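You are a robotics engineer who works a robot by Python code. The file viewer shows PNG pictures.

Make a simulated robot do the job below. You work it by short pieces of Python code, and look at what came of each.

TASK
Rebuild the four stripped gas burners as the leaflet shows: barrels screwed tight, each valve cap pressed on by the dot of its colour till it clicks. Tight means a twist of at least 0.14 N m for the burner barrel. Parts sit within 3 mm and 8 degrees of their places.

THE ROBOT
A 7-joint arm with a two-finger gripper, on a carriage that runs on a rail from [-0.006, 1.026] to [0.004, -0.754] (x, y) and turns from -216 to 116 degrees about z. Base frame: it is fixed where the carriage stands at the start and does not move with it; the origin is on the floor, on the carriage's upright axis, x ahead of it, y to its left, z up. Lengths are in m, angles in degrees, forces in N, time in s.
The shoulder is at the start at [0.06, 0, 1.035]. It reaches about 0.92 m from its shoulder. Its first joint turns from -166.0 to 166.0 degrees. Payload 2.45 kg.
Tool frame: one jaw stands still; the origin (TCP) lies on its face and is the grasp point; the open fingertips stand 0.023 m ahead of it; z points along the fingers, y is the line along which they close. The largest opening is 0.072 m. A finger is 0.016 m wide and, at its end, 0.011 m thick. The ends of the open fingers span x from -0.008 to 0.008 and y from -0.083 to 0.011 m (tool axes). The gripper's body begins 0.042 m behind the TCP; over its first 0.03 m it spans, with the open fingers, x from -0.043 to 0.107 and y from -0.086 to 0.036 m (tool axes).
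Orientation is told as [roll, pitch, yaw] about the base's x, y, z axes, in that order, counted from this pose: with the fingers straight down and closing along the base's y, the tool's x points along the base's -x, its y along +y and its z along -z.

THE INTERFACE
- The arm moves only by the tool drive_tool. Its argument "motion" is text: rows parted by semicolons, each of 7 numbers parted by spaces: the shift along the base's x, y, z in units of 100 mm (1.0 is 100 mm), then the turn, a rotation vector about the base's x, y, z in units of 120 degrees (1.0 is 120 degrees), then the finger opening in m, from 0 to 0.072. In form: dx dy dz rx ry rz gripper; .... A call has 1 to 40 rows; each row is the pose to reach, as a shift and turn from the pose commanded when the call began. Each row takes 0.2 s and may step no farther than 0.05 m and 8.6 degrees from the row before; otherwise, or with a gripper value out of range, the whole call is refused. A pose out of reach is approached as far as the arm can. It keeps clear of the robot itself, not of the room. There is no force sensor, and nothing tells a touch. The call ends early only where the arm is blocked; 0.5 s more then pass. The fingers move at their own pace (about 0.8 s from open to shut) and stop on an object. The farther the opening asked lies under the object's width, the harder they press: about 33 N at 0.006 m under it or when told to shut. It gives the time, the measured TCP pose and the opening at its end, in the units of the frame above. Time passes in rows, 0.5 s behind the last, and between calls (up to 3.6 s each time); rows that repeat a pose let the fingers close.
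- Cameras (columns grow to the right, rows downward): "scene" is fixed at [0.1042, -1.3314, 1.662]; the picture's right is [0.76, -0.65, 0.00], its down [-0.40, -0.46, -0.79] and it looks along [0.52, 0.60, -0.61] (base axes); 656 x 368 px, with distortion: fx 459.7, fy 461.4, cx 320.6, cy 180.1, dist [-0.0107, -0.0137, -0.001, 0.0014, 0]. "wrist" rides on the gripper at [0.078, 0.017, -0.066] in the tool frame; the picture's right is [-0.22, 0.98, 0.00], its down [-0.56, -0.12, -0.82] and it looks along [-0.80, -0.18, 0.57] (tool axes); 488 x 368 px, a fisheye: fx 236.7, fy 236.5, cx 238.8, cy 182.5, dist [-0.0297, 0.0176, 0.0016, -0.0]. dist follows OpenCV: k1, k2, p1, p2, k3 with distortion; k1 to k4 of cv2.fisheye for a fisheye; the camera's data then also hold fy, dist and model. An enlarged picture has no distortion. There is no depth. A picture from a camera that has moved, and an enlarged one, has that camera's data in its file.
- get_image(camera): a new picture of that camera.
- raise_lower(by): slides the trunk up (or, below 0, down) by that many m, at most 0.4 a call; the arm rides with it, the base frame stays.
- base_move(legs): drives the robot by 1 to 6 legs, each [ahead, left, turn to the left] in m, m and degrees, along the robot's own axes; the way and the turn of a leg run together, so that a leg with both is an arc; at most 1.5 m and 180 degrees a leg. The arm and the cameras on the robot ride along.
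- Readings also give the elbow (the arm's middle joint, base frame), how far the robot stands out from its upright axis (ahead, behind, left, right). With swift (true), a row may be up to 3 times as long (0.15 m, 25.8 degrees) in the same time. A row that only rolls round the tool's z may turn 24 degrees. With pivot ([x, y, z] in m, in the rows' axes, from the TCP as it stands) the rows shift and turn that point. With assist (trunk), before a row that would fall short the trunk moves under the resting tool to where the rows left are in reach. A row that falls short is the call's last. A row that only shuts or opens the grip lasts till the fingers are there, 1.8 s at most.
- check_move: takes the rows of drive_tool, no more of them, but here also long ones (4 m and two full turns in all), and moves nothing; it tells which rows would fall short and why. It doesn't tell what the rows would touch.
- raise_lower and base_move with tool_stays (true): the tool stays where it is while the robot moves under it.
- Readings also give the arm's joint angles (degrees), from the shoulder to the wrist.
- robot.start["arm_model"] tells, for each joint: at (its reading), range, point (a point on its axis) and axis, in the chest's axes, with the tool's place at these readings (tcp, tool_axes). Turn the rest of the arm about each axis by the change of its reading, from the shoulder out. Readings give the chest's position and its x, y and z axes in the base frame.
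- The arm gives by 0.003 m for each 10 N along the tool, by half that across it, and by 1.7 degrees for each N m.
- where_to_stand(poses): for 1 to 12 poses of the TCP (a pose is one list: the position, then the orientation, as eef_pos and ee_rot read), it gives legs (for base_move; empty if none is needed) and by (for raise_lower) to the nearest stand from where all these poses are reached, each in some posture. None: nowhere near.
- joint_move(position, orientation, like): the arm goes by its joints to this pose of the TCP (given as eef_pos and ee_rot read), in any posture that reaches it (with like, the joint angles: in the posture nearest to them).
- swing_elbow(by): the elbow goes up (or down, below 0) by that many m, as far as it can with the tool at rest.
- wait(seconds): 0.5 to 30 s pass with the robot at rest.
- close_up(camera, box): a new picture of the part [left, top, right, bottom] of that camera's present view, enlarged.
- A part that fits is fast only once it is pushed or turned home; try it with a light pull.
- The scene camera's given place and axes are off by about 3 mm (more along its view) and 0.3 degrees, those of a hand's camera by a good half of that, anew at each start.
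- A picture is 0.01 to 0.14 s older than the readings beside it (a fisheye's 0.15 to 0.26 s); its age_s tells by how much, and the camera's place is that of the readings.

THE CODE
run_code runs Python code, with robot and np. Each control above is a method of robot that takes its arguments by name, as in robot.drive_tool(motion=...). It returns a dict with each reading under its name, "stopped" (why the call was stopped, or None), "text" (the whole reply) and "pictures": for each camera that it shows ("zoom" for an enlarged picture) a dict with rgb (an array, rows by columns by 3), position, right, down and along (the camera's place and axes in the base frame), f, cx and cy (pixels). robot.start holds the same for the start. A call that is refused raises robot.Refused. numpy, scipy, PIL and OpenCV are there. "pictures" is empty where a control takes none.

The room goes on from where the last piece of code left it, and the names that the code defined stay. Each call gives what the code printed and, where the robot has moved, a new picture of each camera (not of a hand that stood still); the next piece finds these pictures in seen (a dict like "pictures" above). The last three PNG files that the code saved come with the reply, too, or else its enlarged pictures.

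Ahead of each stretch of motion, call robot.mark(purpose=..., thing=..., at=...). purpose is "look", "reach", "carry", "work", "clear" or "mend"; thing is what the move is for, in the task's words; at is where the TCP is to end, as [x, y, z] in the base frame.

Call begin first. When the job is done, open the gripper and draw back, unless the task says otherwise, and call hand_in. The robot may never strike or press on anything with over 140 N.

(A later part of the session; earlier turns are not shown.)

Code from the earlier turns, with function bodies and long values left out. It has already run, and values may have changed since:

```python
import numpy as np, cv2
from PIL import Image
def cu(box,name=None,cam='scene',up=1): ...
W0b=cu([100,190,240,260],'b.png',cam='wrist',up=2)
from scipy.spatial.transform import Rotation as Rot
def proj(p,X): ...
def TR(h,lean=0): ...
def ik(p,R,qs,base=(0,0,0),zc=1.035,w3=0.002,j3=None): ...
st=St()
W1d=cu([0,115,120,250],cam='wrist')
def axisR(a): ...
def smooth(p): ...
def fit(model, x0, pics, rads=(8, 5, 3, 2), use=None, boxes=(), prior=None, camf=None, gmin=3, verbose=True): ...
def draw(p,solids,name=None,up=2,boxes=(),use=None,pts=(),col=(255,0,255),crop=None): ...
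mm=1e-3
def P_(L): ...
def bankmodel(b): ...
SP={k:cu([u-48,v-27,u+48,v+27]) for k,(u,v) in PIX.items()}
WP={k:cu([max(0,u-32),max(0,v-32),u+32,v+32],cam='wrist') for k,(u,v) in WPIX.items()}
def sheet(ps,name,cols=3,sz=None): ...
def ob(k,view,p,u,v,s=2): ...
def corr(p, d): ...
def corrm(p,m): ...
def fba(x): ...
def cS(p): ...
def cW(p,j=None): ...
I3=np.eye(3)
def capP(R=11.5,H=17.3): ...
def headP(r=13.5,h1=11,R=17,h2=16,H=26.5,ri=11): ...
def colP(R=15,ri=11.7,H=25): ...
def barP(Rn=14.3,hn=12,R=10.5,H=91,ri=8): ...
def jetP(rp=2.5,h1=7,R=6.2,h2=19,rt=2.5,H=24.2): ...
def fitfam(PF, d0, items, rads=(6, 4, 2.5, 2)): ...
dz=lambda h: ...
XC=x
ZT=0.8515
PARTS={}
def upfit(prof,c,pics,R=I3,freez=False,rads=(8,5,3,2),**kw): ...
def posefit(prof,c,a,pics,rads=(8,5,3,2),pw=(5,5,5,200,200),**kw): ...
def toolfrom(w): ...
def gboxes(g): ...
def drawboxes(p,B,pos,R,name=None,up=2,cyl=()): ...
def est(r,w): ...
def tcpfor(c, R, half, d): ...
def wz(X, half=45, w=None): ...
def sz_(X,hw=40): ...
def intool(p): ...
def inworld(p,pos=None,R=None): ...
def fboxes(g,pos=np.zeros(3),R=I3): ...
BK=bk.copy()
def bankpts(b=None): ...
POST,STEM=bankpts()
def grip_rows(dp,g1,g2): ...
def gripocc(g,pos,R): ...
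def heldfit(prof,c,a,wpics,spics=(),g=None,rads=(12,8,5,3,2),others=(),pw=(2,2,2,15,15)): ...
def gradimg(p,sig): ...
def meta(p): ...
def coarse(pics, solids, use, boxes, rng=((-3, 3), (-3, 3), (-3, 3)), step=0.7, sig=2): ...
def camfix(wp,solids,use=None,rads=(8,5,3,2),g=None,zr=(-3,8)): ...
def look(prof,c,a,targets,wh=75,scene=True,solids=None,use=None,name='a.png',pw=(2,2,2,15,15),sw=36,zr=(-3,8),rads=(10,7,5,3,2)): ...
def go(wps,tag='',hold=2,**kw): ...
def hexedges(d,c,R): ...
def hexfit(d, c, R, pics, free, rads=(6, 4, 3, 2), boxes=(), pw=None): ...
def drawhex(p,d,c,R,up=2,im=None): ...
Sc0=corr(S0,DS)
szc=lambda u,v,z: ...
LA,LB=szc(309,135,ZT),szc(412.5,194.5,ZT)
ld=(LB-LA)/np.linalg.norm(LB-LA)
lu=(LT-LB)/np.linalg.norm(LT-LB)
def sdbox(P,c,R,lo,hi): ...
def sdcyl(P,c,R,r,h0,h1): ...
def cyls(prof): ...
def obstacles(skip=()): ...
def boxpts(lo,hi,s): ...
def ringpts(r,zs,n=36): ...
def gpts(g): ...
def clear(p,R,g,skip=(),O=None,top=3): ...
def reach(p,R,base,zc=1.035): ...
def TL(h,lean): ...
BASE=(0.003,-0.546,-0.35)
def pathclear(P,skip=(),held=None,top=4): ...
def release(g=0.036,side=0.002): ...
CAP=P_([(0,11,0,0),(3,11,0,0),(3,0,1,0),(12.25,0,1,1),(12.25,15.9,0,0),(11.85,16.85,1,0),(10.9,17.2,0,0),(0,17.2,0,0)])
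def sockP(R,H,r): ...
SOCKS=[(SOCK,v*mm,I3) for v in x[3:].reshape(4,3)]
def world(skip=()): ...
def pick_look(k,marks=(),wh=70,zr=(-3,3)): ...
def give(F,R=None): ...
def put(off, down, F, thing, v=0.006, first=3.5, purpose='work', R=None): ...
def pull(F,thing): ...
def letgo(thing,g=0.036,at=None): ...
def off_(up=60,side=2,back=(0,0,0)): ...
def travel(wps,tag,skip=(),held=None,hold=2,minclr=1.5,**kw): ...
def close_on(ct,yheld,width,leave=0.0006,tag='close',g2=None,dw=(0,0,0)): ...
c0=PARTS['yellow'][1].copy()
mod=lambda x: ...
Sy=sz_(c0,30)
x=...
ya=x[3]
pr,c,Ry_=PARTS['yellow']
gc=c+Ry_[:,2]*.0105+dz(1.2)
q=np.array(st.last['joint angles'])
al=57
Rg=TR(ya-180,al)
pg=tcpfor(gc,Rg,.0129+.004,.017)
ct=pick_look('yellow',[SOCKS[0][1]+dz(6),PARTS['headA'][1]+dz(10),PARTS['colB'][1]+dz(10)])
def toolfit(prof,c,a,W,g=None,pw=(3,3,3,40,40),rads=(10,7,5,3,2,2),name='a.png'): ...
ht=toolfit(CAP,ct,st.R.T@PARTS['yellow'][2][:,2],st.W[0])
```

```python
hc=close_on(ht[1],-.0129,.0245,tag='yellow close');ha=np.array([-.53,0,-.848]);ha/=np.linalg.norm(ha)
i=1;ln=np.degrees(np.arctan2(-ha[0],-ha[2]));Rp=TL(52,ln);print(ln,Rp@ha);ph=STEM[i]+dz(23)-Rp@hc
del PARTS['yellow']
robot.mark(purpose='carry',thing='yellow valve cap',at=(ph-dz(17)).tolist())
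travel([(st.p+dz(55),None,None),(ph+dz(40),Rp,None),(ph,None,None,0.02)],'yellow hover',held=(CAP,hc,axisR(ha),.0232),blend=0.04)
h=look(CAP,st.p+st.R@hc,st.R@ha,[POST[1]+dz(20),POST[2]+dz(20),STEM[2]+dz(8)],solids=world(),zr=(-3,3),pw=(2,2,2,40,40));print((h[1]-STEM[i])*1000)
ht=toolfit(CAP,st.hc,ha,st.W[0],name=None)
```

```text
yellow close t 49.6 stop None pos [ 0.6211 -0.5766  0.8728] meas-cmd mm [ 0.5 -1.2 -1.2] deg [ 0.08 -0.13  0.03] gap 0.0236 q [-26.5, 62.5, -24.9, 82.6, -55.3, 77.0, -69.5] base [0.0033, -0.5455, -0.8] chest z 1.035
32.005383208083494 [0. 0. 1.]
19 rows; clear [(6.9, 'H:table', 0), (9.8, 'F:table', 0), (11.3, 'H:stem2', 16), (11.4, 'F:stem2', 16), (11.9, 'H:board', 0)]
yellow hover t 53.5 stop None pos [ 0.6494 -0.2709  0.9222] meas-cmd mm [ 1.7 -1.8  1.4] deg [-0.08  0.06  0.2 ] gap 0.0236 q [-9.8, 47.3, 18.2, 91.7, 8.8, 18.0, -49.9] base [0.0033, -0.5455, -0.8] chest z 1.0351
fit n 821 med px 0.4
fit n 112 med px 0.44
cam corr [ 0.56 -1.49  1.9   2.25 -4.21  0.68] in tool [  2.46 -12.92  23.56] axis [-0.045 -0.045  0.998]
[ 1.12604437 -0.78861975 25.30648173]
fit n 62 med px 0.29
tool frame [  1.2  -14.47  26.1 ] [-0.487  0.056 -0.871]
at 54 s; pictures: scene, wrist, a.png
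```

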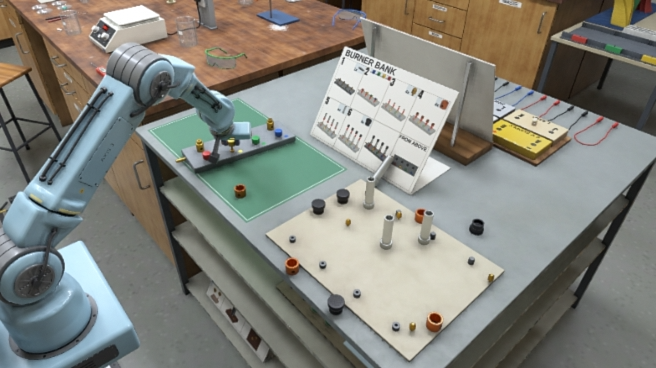

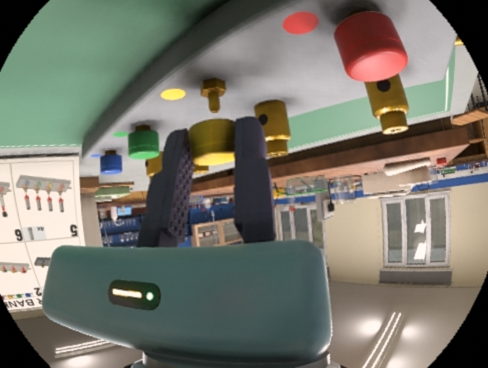

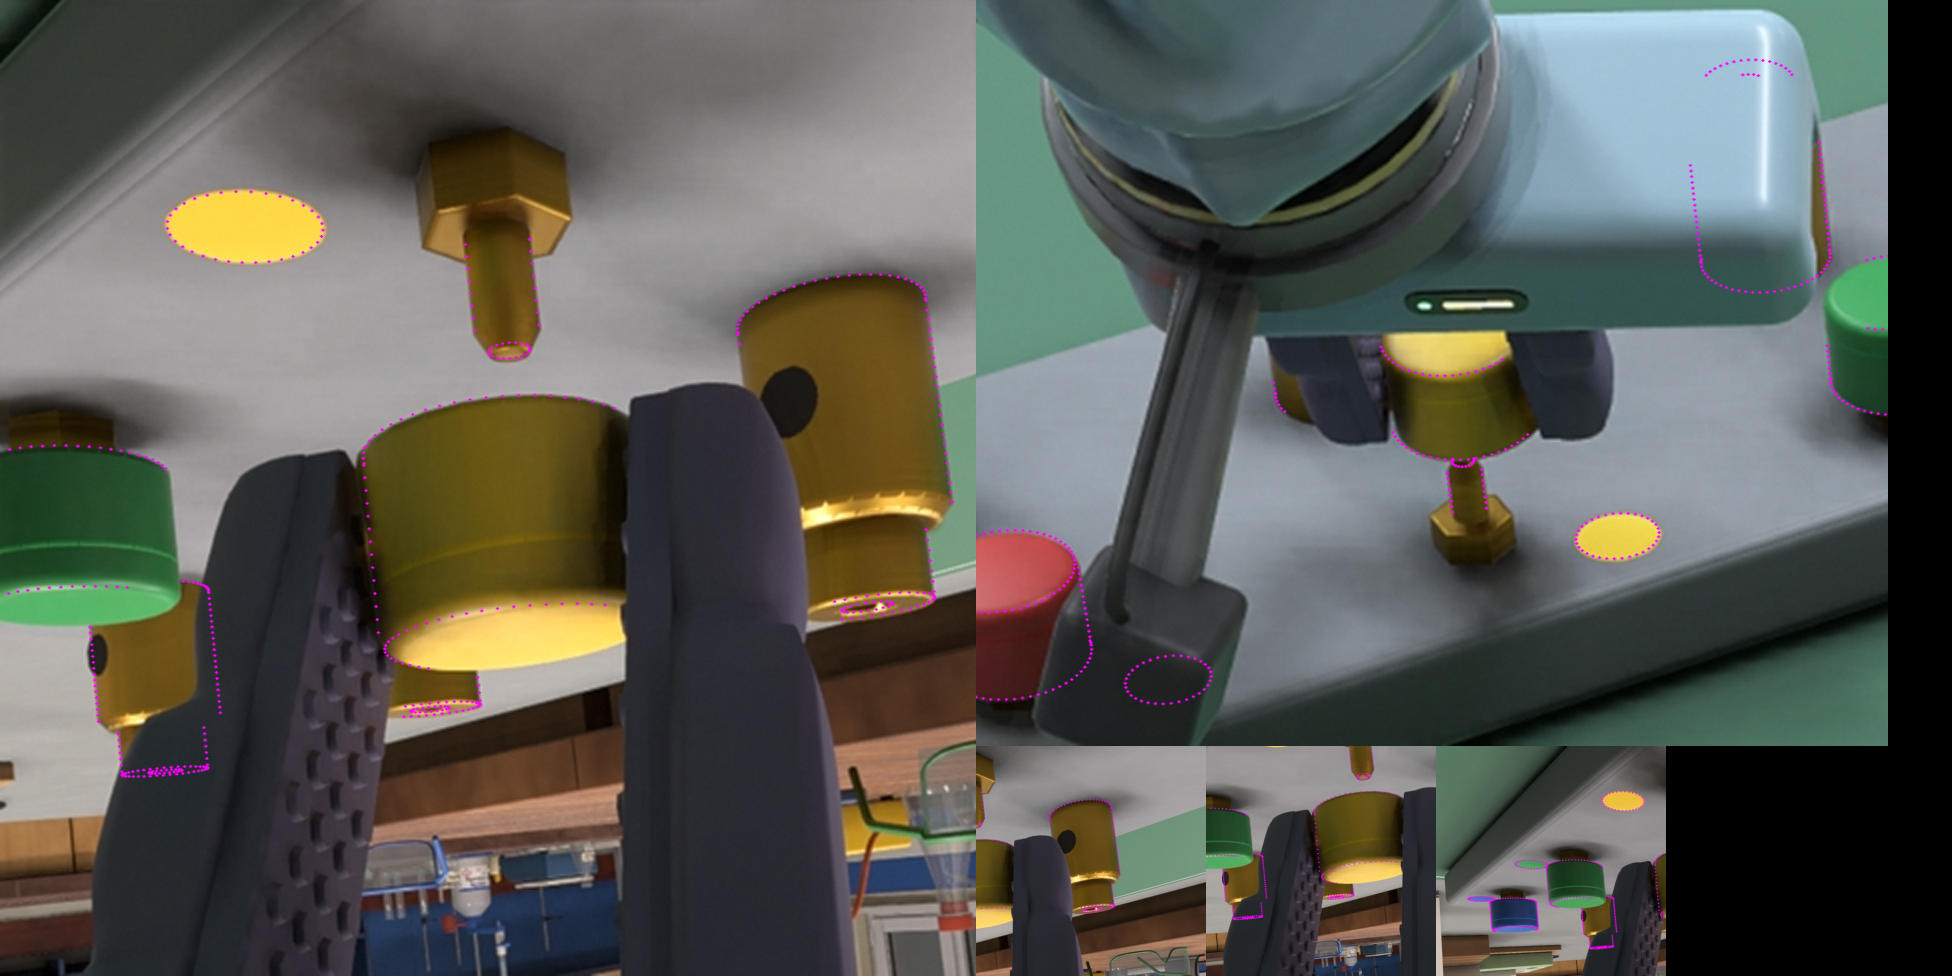

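```python
def avgpic(f,n=4):
    ps=[f() for _ in range(n)];p={k:v for k,v in ps[0].items() if k[0]!='_'};p['rgb']=np.mean([np.asarray(q['rgb'],float) for q in ps],0).round().astype('uint8');smooth(p);return p
w=robot.get_image(camera='wrist')['pictures']['wrist'];mid=h[1]+dz(3)
Wy=corr(inworld(avgpic(lambda:wz(mid,48,w))),st.d);Sy=avgpic(lambda:sz_(mid,24))
B=fboxes(.0236-.002,st.p+st.d[:3]*mm,st.R)
for rep in range(2):
    h=posefit(CAP,h[1],h[2][:,2],[Wy,Sy],rads=(8,5,3,2),pw=(3,3,3,60,60),boxes=B);print((h[1]-STEM[1])*1000,h[2][:,2],st.R.T@h[2][:,2])
draw(Wy,[h],'a.png',boxes=B);draw(Sy,[h]+bankmodel(BK),'b.png',boxes=B);
```

```text
fit n 96 med px 0.49
[ 2.0975734  -0.78115348 25.2769159 ] [-0.08618594 -0.02682577  0.99591785] [-0.46491362  0.05139986 -0.88386276]
fit n 96 med px 0.47
[ 2.10230176 -0.78853646 25.28336246] [-0.0869351  -0.02658982  0.99585906] [-0.46464902  0.05213547 -0.88395881]
at 54 s; pictures: a.png, b.png
```

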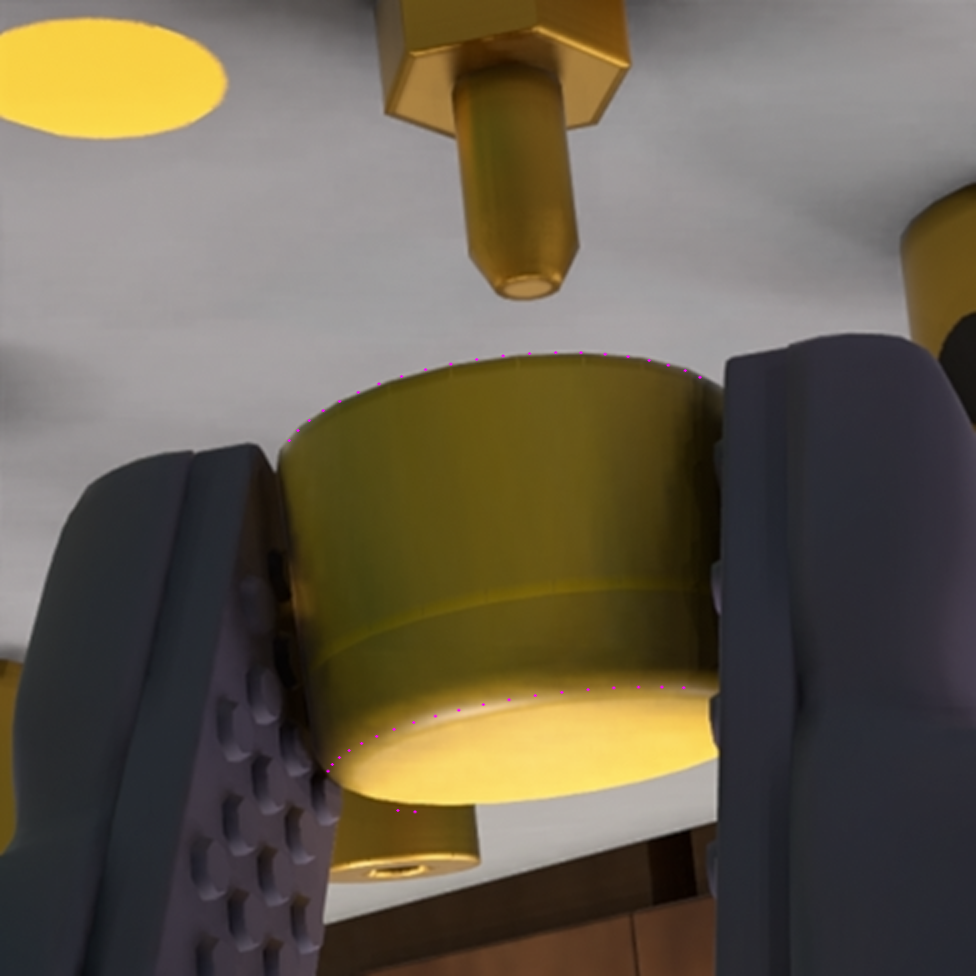

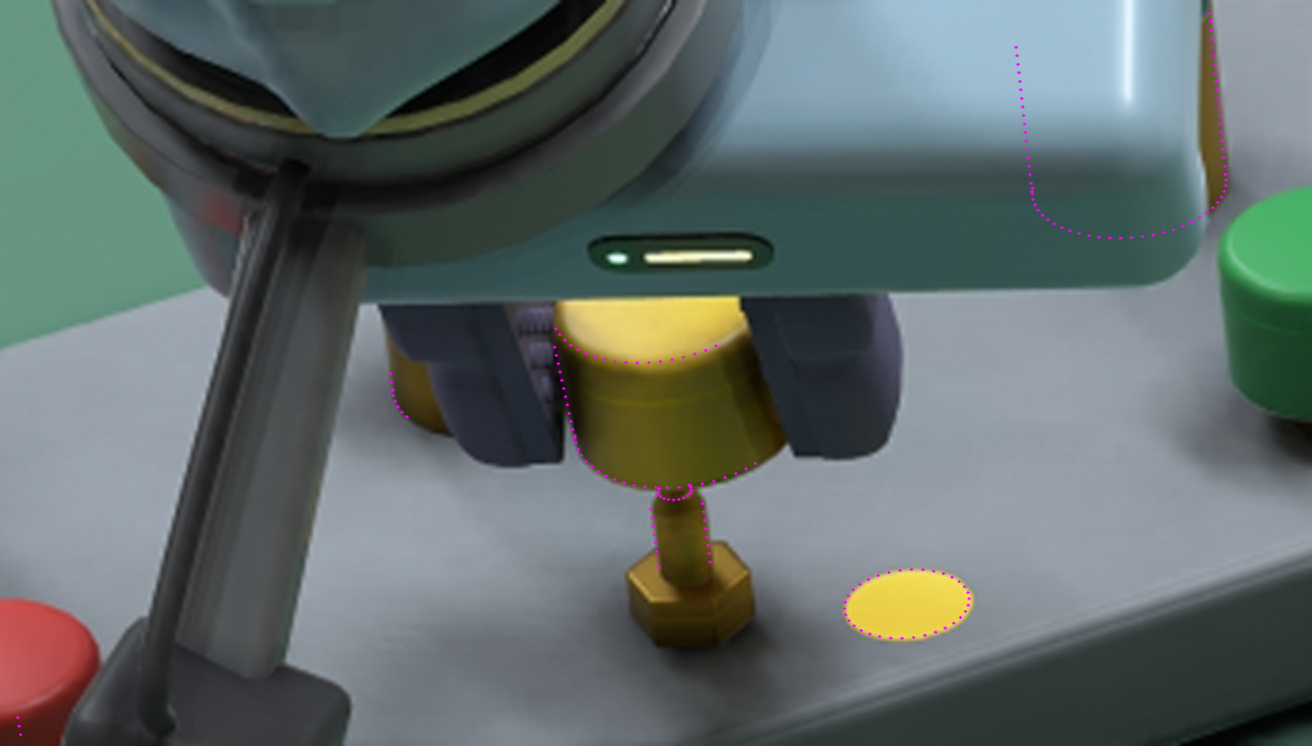

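```python
def revsamples(prof,c,R,cam):
    K=[];T=[];PH=[];TY=[];cl=(cam-c)@R;m_=len(prof)
    for k,(r,h,e,s) in enumerate(prof):
        if e:
            n=int(np.clip(r*6000,20,72));ph=np.arange(n)*2*np.pi/n
            if e==2:
                vr=cl[0]*np.cos(ph)+cl[1]*np.sin(ph)-r;vh=cl[2]-h;a=prof[k-1];b=prof[(k+1)%m_]
                f1=vr*(h-a[1])-vh*(r-a[0]);f2=vr*(b[1]-h)-vh*(b[0]-r);ph=ph[f1*f2<0];n=len(ph)
            K+=[k]*n;T+=[0]*n;PH+=list(ph);TY+=[0]*n
        if s:
            r2,h2=prof[(k+1)%m_][:2];m=(r2-r)/(h2-h);v=(r+m*(cl[2]-h))/np.hypot(cl[0],cl[1])
            if abs(v)<1:
                n=int(np.clip(abs(h2-h)*1200,2,40))
                for sg in(-1,1): K+=[k]*n;T+=list((np.arange(n)+.5)/n);PH+=[np.arctan2(cl[1],cl[0])+sg*np.arccos(v)]*n;TY+=[1]*n
    return np.array(K,int),np.array(T,float),np.array(PH),np.array(TY)
def capP(R=12.25,H=17.2,f=1.4): return P_([(0,11,0,0),(3,11,0,0),(3,0,1,0),(R,0,1,1)]+[(R-f+f*np.cos(a),H-f+f*np.sin(a),2,0) for a in np.radians([0,30,60,90])]+[(0,H,0,0)])
# dimensions from the seated caps and the earlier views
x,ims=fitfam(capP,[12.25,17.2,1.4],[(k,XC[2:].reshape(3,3)[j]*mm,[cS(SP[k]),cW(WP[k],3)]) for j,k in enumerate(('red','blue','green'))],rads=(3,2,2))
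CAPo=CAP;CAP=capP(*x[:3])
for k,v in list(PARTS.items()):
    if v[0] is CAPo: PARTS[k]=(CAP,)+v[1:]
B=fboxes(.0236+.001,st.p+st.d[:3]*mm,st.R)
for rep in range(2):
    h=posefit(CAP,h[1],h[2][:,2],[Wy,Sy],rads=(8,5,3,2),pw=(3,3,3,60,60),boxes=B);print((h[1]-STEM[1])*1000,h[2][:,2],st.R.T@h[2][:,2],st.R.T@(h[1]+h[2][:,2]*.0086-st.p-st.d[:3]*mm))
draw(Wy,[h]+bankmodel(BK),'a.png',boxes=B);draw(Sy,[h]+bankmodel(BK),'b.png',boxes=B);
```

```text
fit n 825 med px 0.27
[12.34 16.97  1.78]
red [ 552.  -828.9  859.1]
blue [ 634.8 -810.3  859.6]
green [ 727.9 -970.4  859.5]
fit n 117 med px 0.3
[ 2.0996681  -0.99126985 25.14498506] [-0.07131612 -0.00218223  0.99745138] [-0.48995723  0.05485435 -0.87001892] [-0.00203959 -0.01333639  0.01644734]
fit n 116 med px 0.29
[ 2.1028036  -0.99116507 25.14414618] [-0.0714008  -0.00203178  0.99744564] [-0.49001051  0.05501371 -0.86997885] [-0.00204131 -0.01333743  0.01644946]
at 54 s; pictures: a.png, b.png
```

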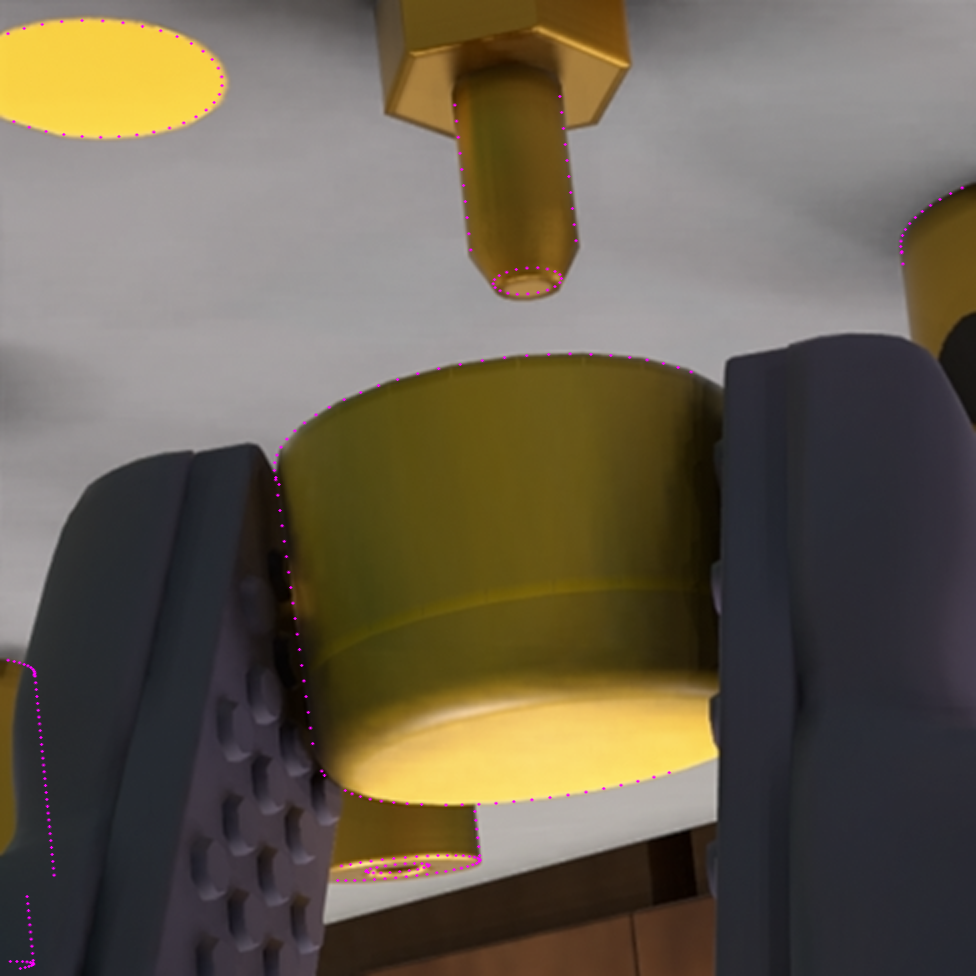

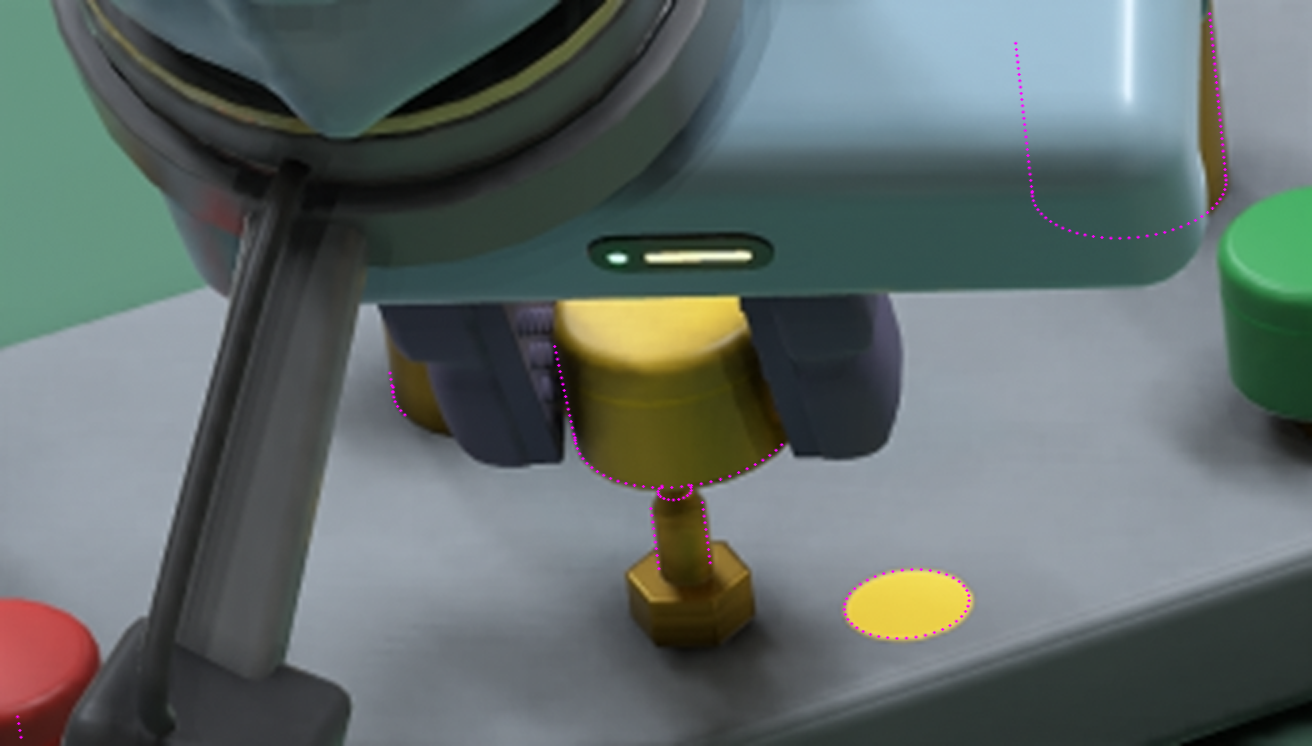

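```python
def align(h,target,frac=1.0):
    # tool pose that brings the held part's base to target, upright
    a=h[2][:,2];v=np.cross(a,[0,0,1]);Q=Rot.from_rotvec(v/max(np.linalg.norm(v),1e-9)*np.arcsin(np.linalg.norm(v))*frac).as_matrix()
    pos=st.p+st.d[:3]*mm
    return target-Q@(h[1]-pos)-st.d[:3]*mm,Q@st.R
p_,R_=align(h,STEM[1]+dz(18.5),0.9);hc=st.R.T@(h[1]-st.p-st.d[:3]*mm)
robot.mark(purpose='carry',thing='yellow valve cap',at=p_.tolist())
go([(p_,R_,None,0.008)],'yellow align')
h=look(CAP,st.p+st.R@hc,[0,0,1],[POST[1]+dz(20),STEM[2]+dz(8),STEM[0]+dz(10)],wh=55,solids=world(),zr=(-3,4),pw=(2,2,2,40,40),sw=26);print((h[1]-STEM[i])*1000)
```

```text
yellow align t 54.6 stop None pos [ 0.6481 -0.2679  0.9155] meas-cmd mm [1.  0.1 0.3] deg [-0.16 -0.17  0.04] gap 0.0236 q [-10.4, 48.3, 17.6, 89.7, 7.9, 22.9, -49.9] base [0.0033, -0.5455, -0.8] chest z 1.035
fit n 747 med px 0.44
fit n 110 med px 0.18
cam corr [-0.57 -0.8   1.24  1.66 -5.4   1.4 ] in tool [  1.76 -13.78  24.21] axis [-0.011 -0.007  1.   ]
[-0.8472392   1.10634268 17.80187287]
at 55 s; pictures: scene, wrist, a.png
```

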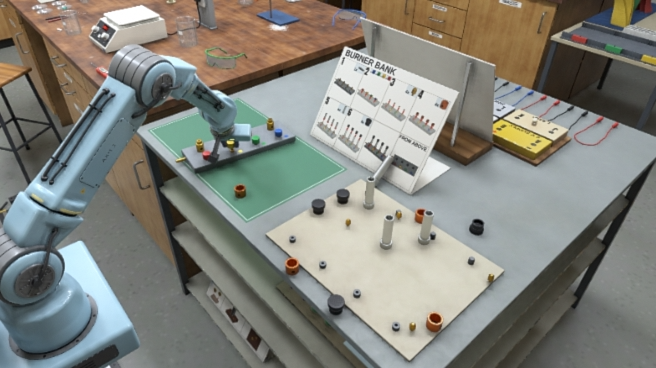

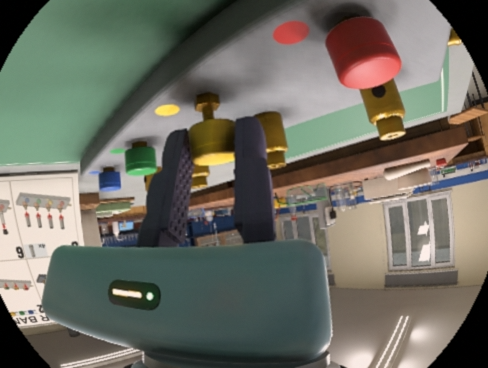

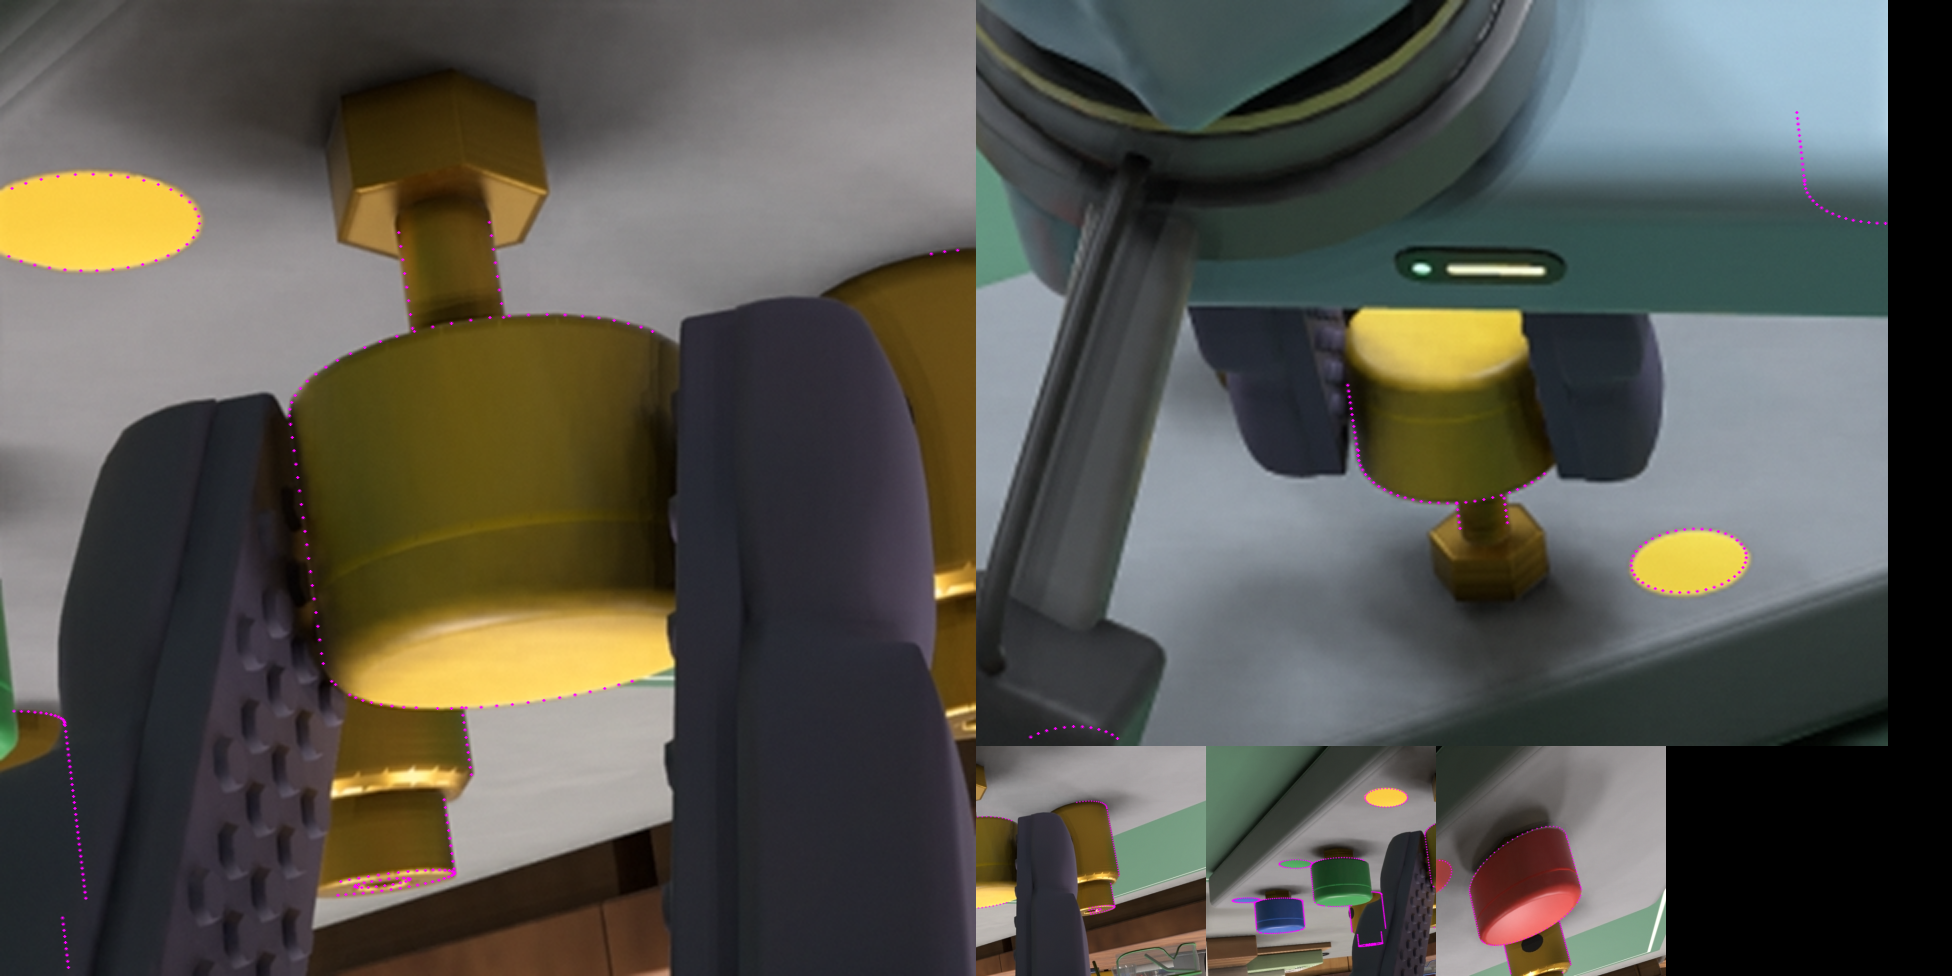

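```python
r=put([-0.8,1.0],17.8-6,22,'yellow valve cap',first=1.0)
MK=[POST[1]+dz(20),STEM[2]+dz(8),STEM[0]+dz(10)]
h=look(CAP,st.p+st.R@st.hc,[0,0,1],MK,wh=60,solids=world(),zr=(0,12),name='b.png',pw=(2,2,2,40,40));print((h[1]-STEM[i])*1000)
if (h[1]-STEM[i])[2]<.0066:
    r=pull(5.5,'yellow valve cap')
    h=look(CAP,st.p+st.R@st.hc,[0,0,1],MK,wh=60,solids=world(),zr=(-4,3),name='b.png',pw=(2,2,2,40,40));print((h[1]-STEM[i])*1000)
```

```text
put t 56.3 stop None pos [ 0.6477 -0.2699  0.9029] meas-cmd mm [-0.9 -2.1  5.2] deg [-0.01 -0.63  0.09] gap 0.0236 q [-10.1, 49.5, 17.9, 89.9, 8.2, 20.9, -49.9] base [0.0033, -0.5456, -0.8] chest z 1.0348
fit n 657 med px 0.47
fit n 118 med px 0.34
cam corr [ -1.54  -2.26   6.64   1.65 -12.22   1.09] in tool [  1.21 -14.    23.8 ] axis [-0.013 -0.012  1.   ]
[ 0.13278287 -0.10119164  6.23315567]
pull t 57.4 stop None pos [ 0.6478 -0.2699  0.9029] meas-cmd mm [ 0.1 -0.6 -2. ] deg [-0.19 -0.37  0.14] gap 0.0236 q [-10.0, 49.4, 18.0, 90.0, 8.1, 21.2, -50.0] base [0.0033, -0.5455, -0.8] chest z 1.034
fit n 713 med px 0.44
fit n 114 med px 0.29
cam corr [-0.48 -0.3  -0.19 -3.48 -9.31  0.48] in tool [  1.79 -14.24  24.15] axis [-0.005 -0.006  1.   ]
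[ 0.18112203 -0.01754097  6.03353061]
at 57 s; pictures: scene, wrist, b.png
```

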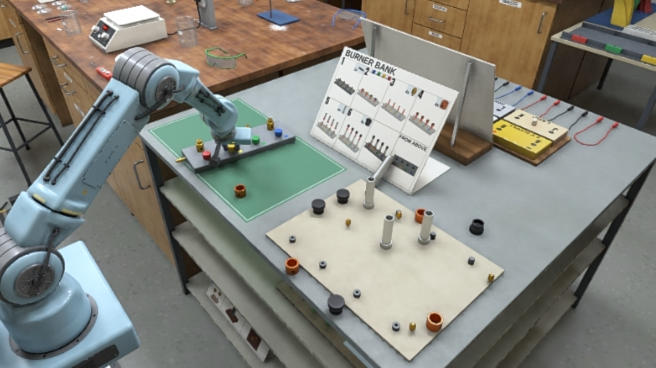

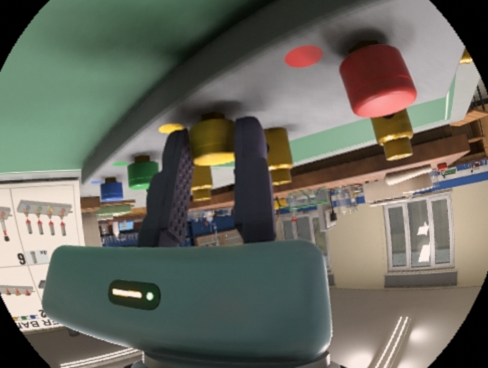

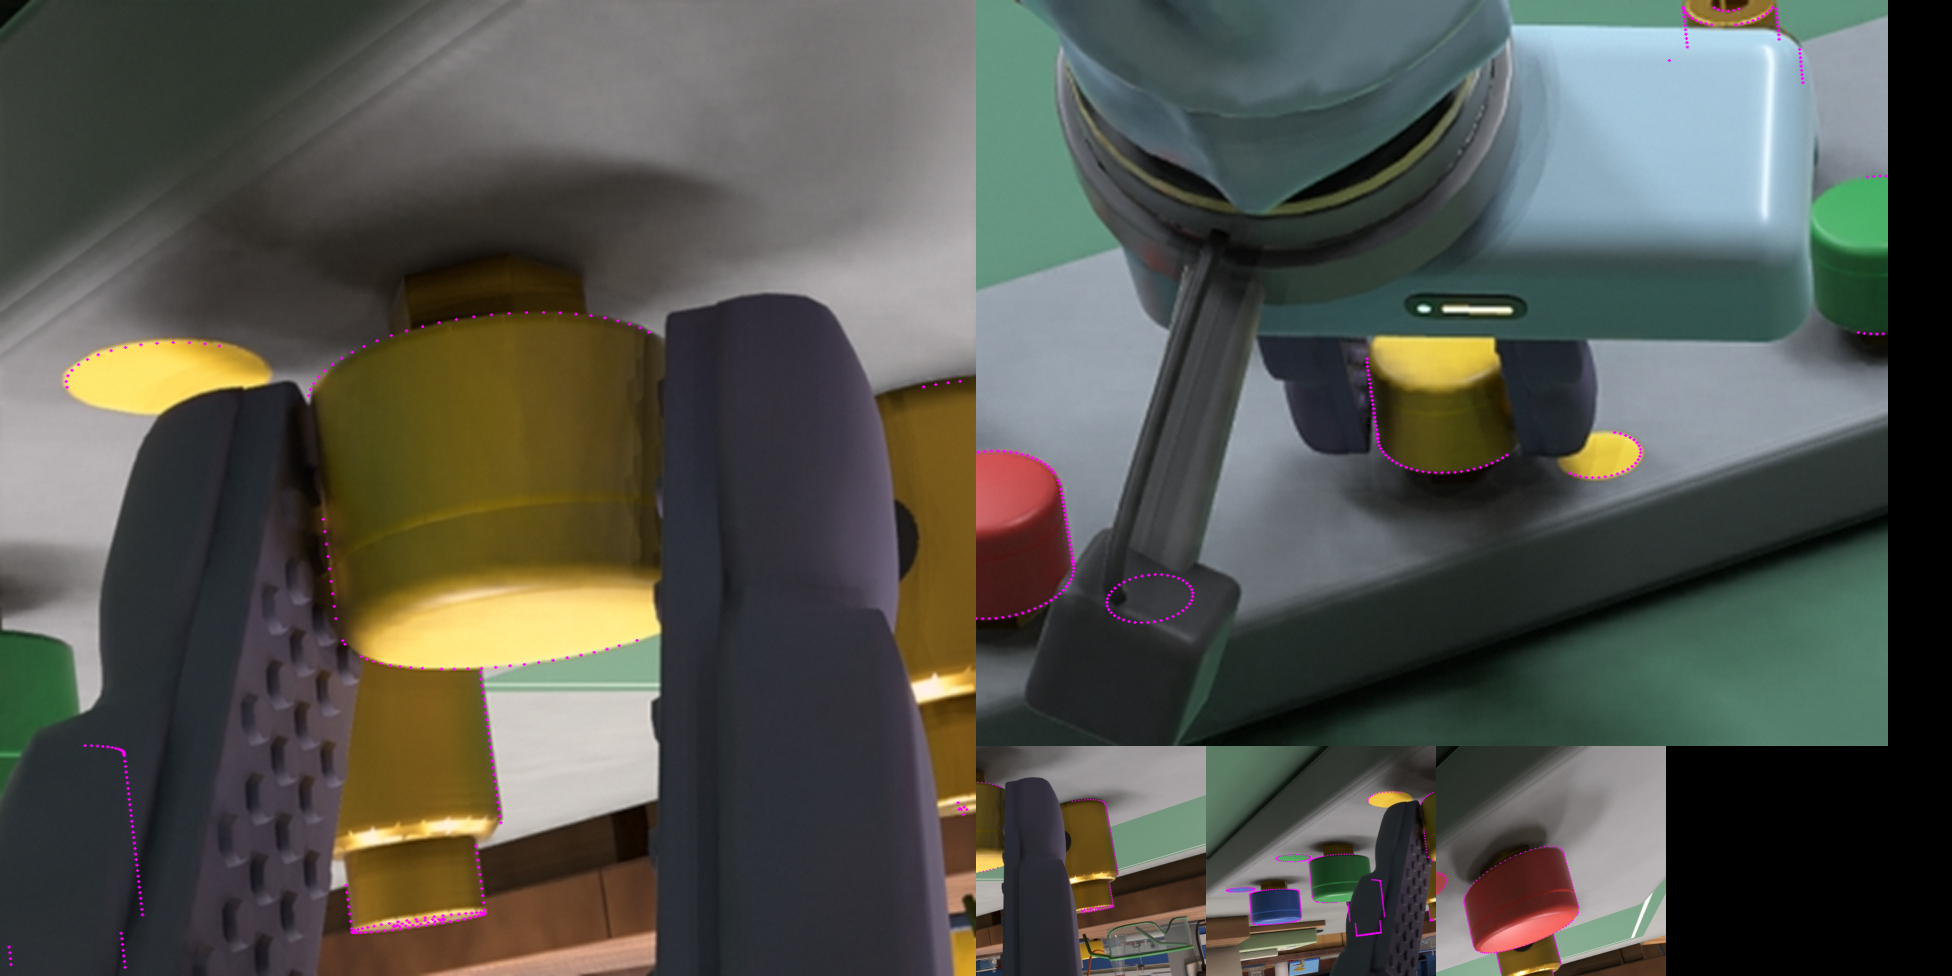

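```python
PARTS['yellow']=(CAP,STEM[1]+dz(6),I3)
def rectify(p,s0,s1,t0,t1,res=0.0001):
    S,T=np.meshgrid(np.arange(s0,s1,res),np.arange(t1,t0,-res));X=LA+S[...,None]*ld+T[...,None]*lu;U=proj(p,X).astype('float32')
    return cv2.remap(np.ascontiguousarray(p['rgb']).astype('uint8'),U[...,0],U[...,1],cv2.INTER_CUBIC)
def leafzoom(s0,s1,t0,t1,res,n=6):
    U=proj(Sc0,np.array([LA+s*ld+t*lu for s in(s0,s1) for t in(t0,t1)]));lo=U.min(0);hi=U.max(0)
    p=avgpic(lambda:cS(cu([int(lo[0]),int(lo[1]),int(hi[0])+1,int(hi[1])+1])),n);return rectify(p,s0,s1,t0,t1,res)
Image.fromarray(leafzoom(.205,.425,.14,.28,.00014)).save('a.png')
Image.fromarray(leafzoom(.205,.425,.0,.14,.00014)).save('b.png')
Image.fromarray(leafzoom(.0,.22,.0,.14,.00014)).save('c.png')
```

```text
at 57 s; pictures: a.png, b.png, c.png
```

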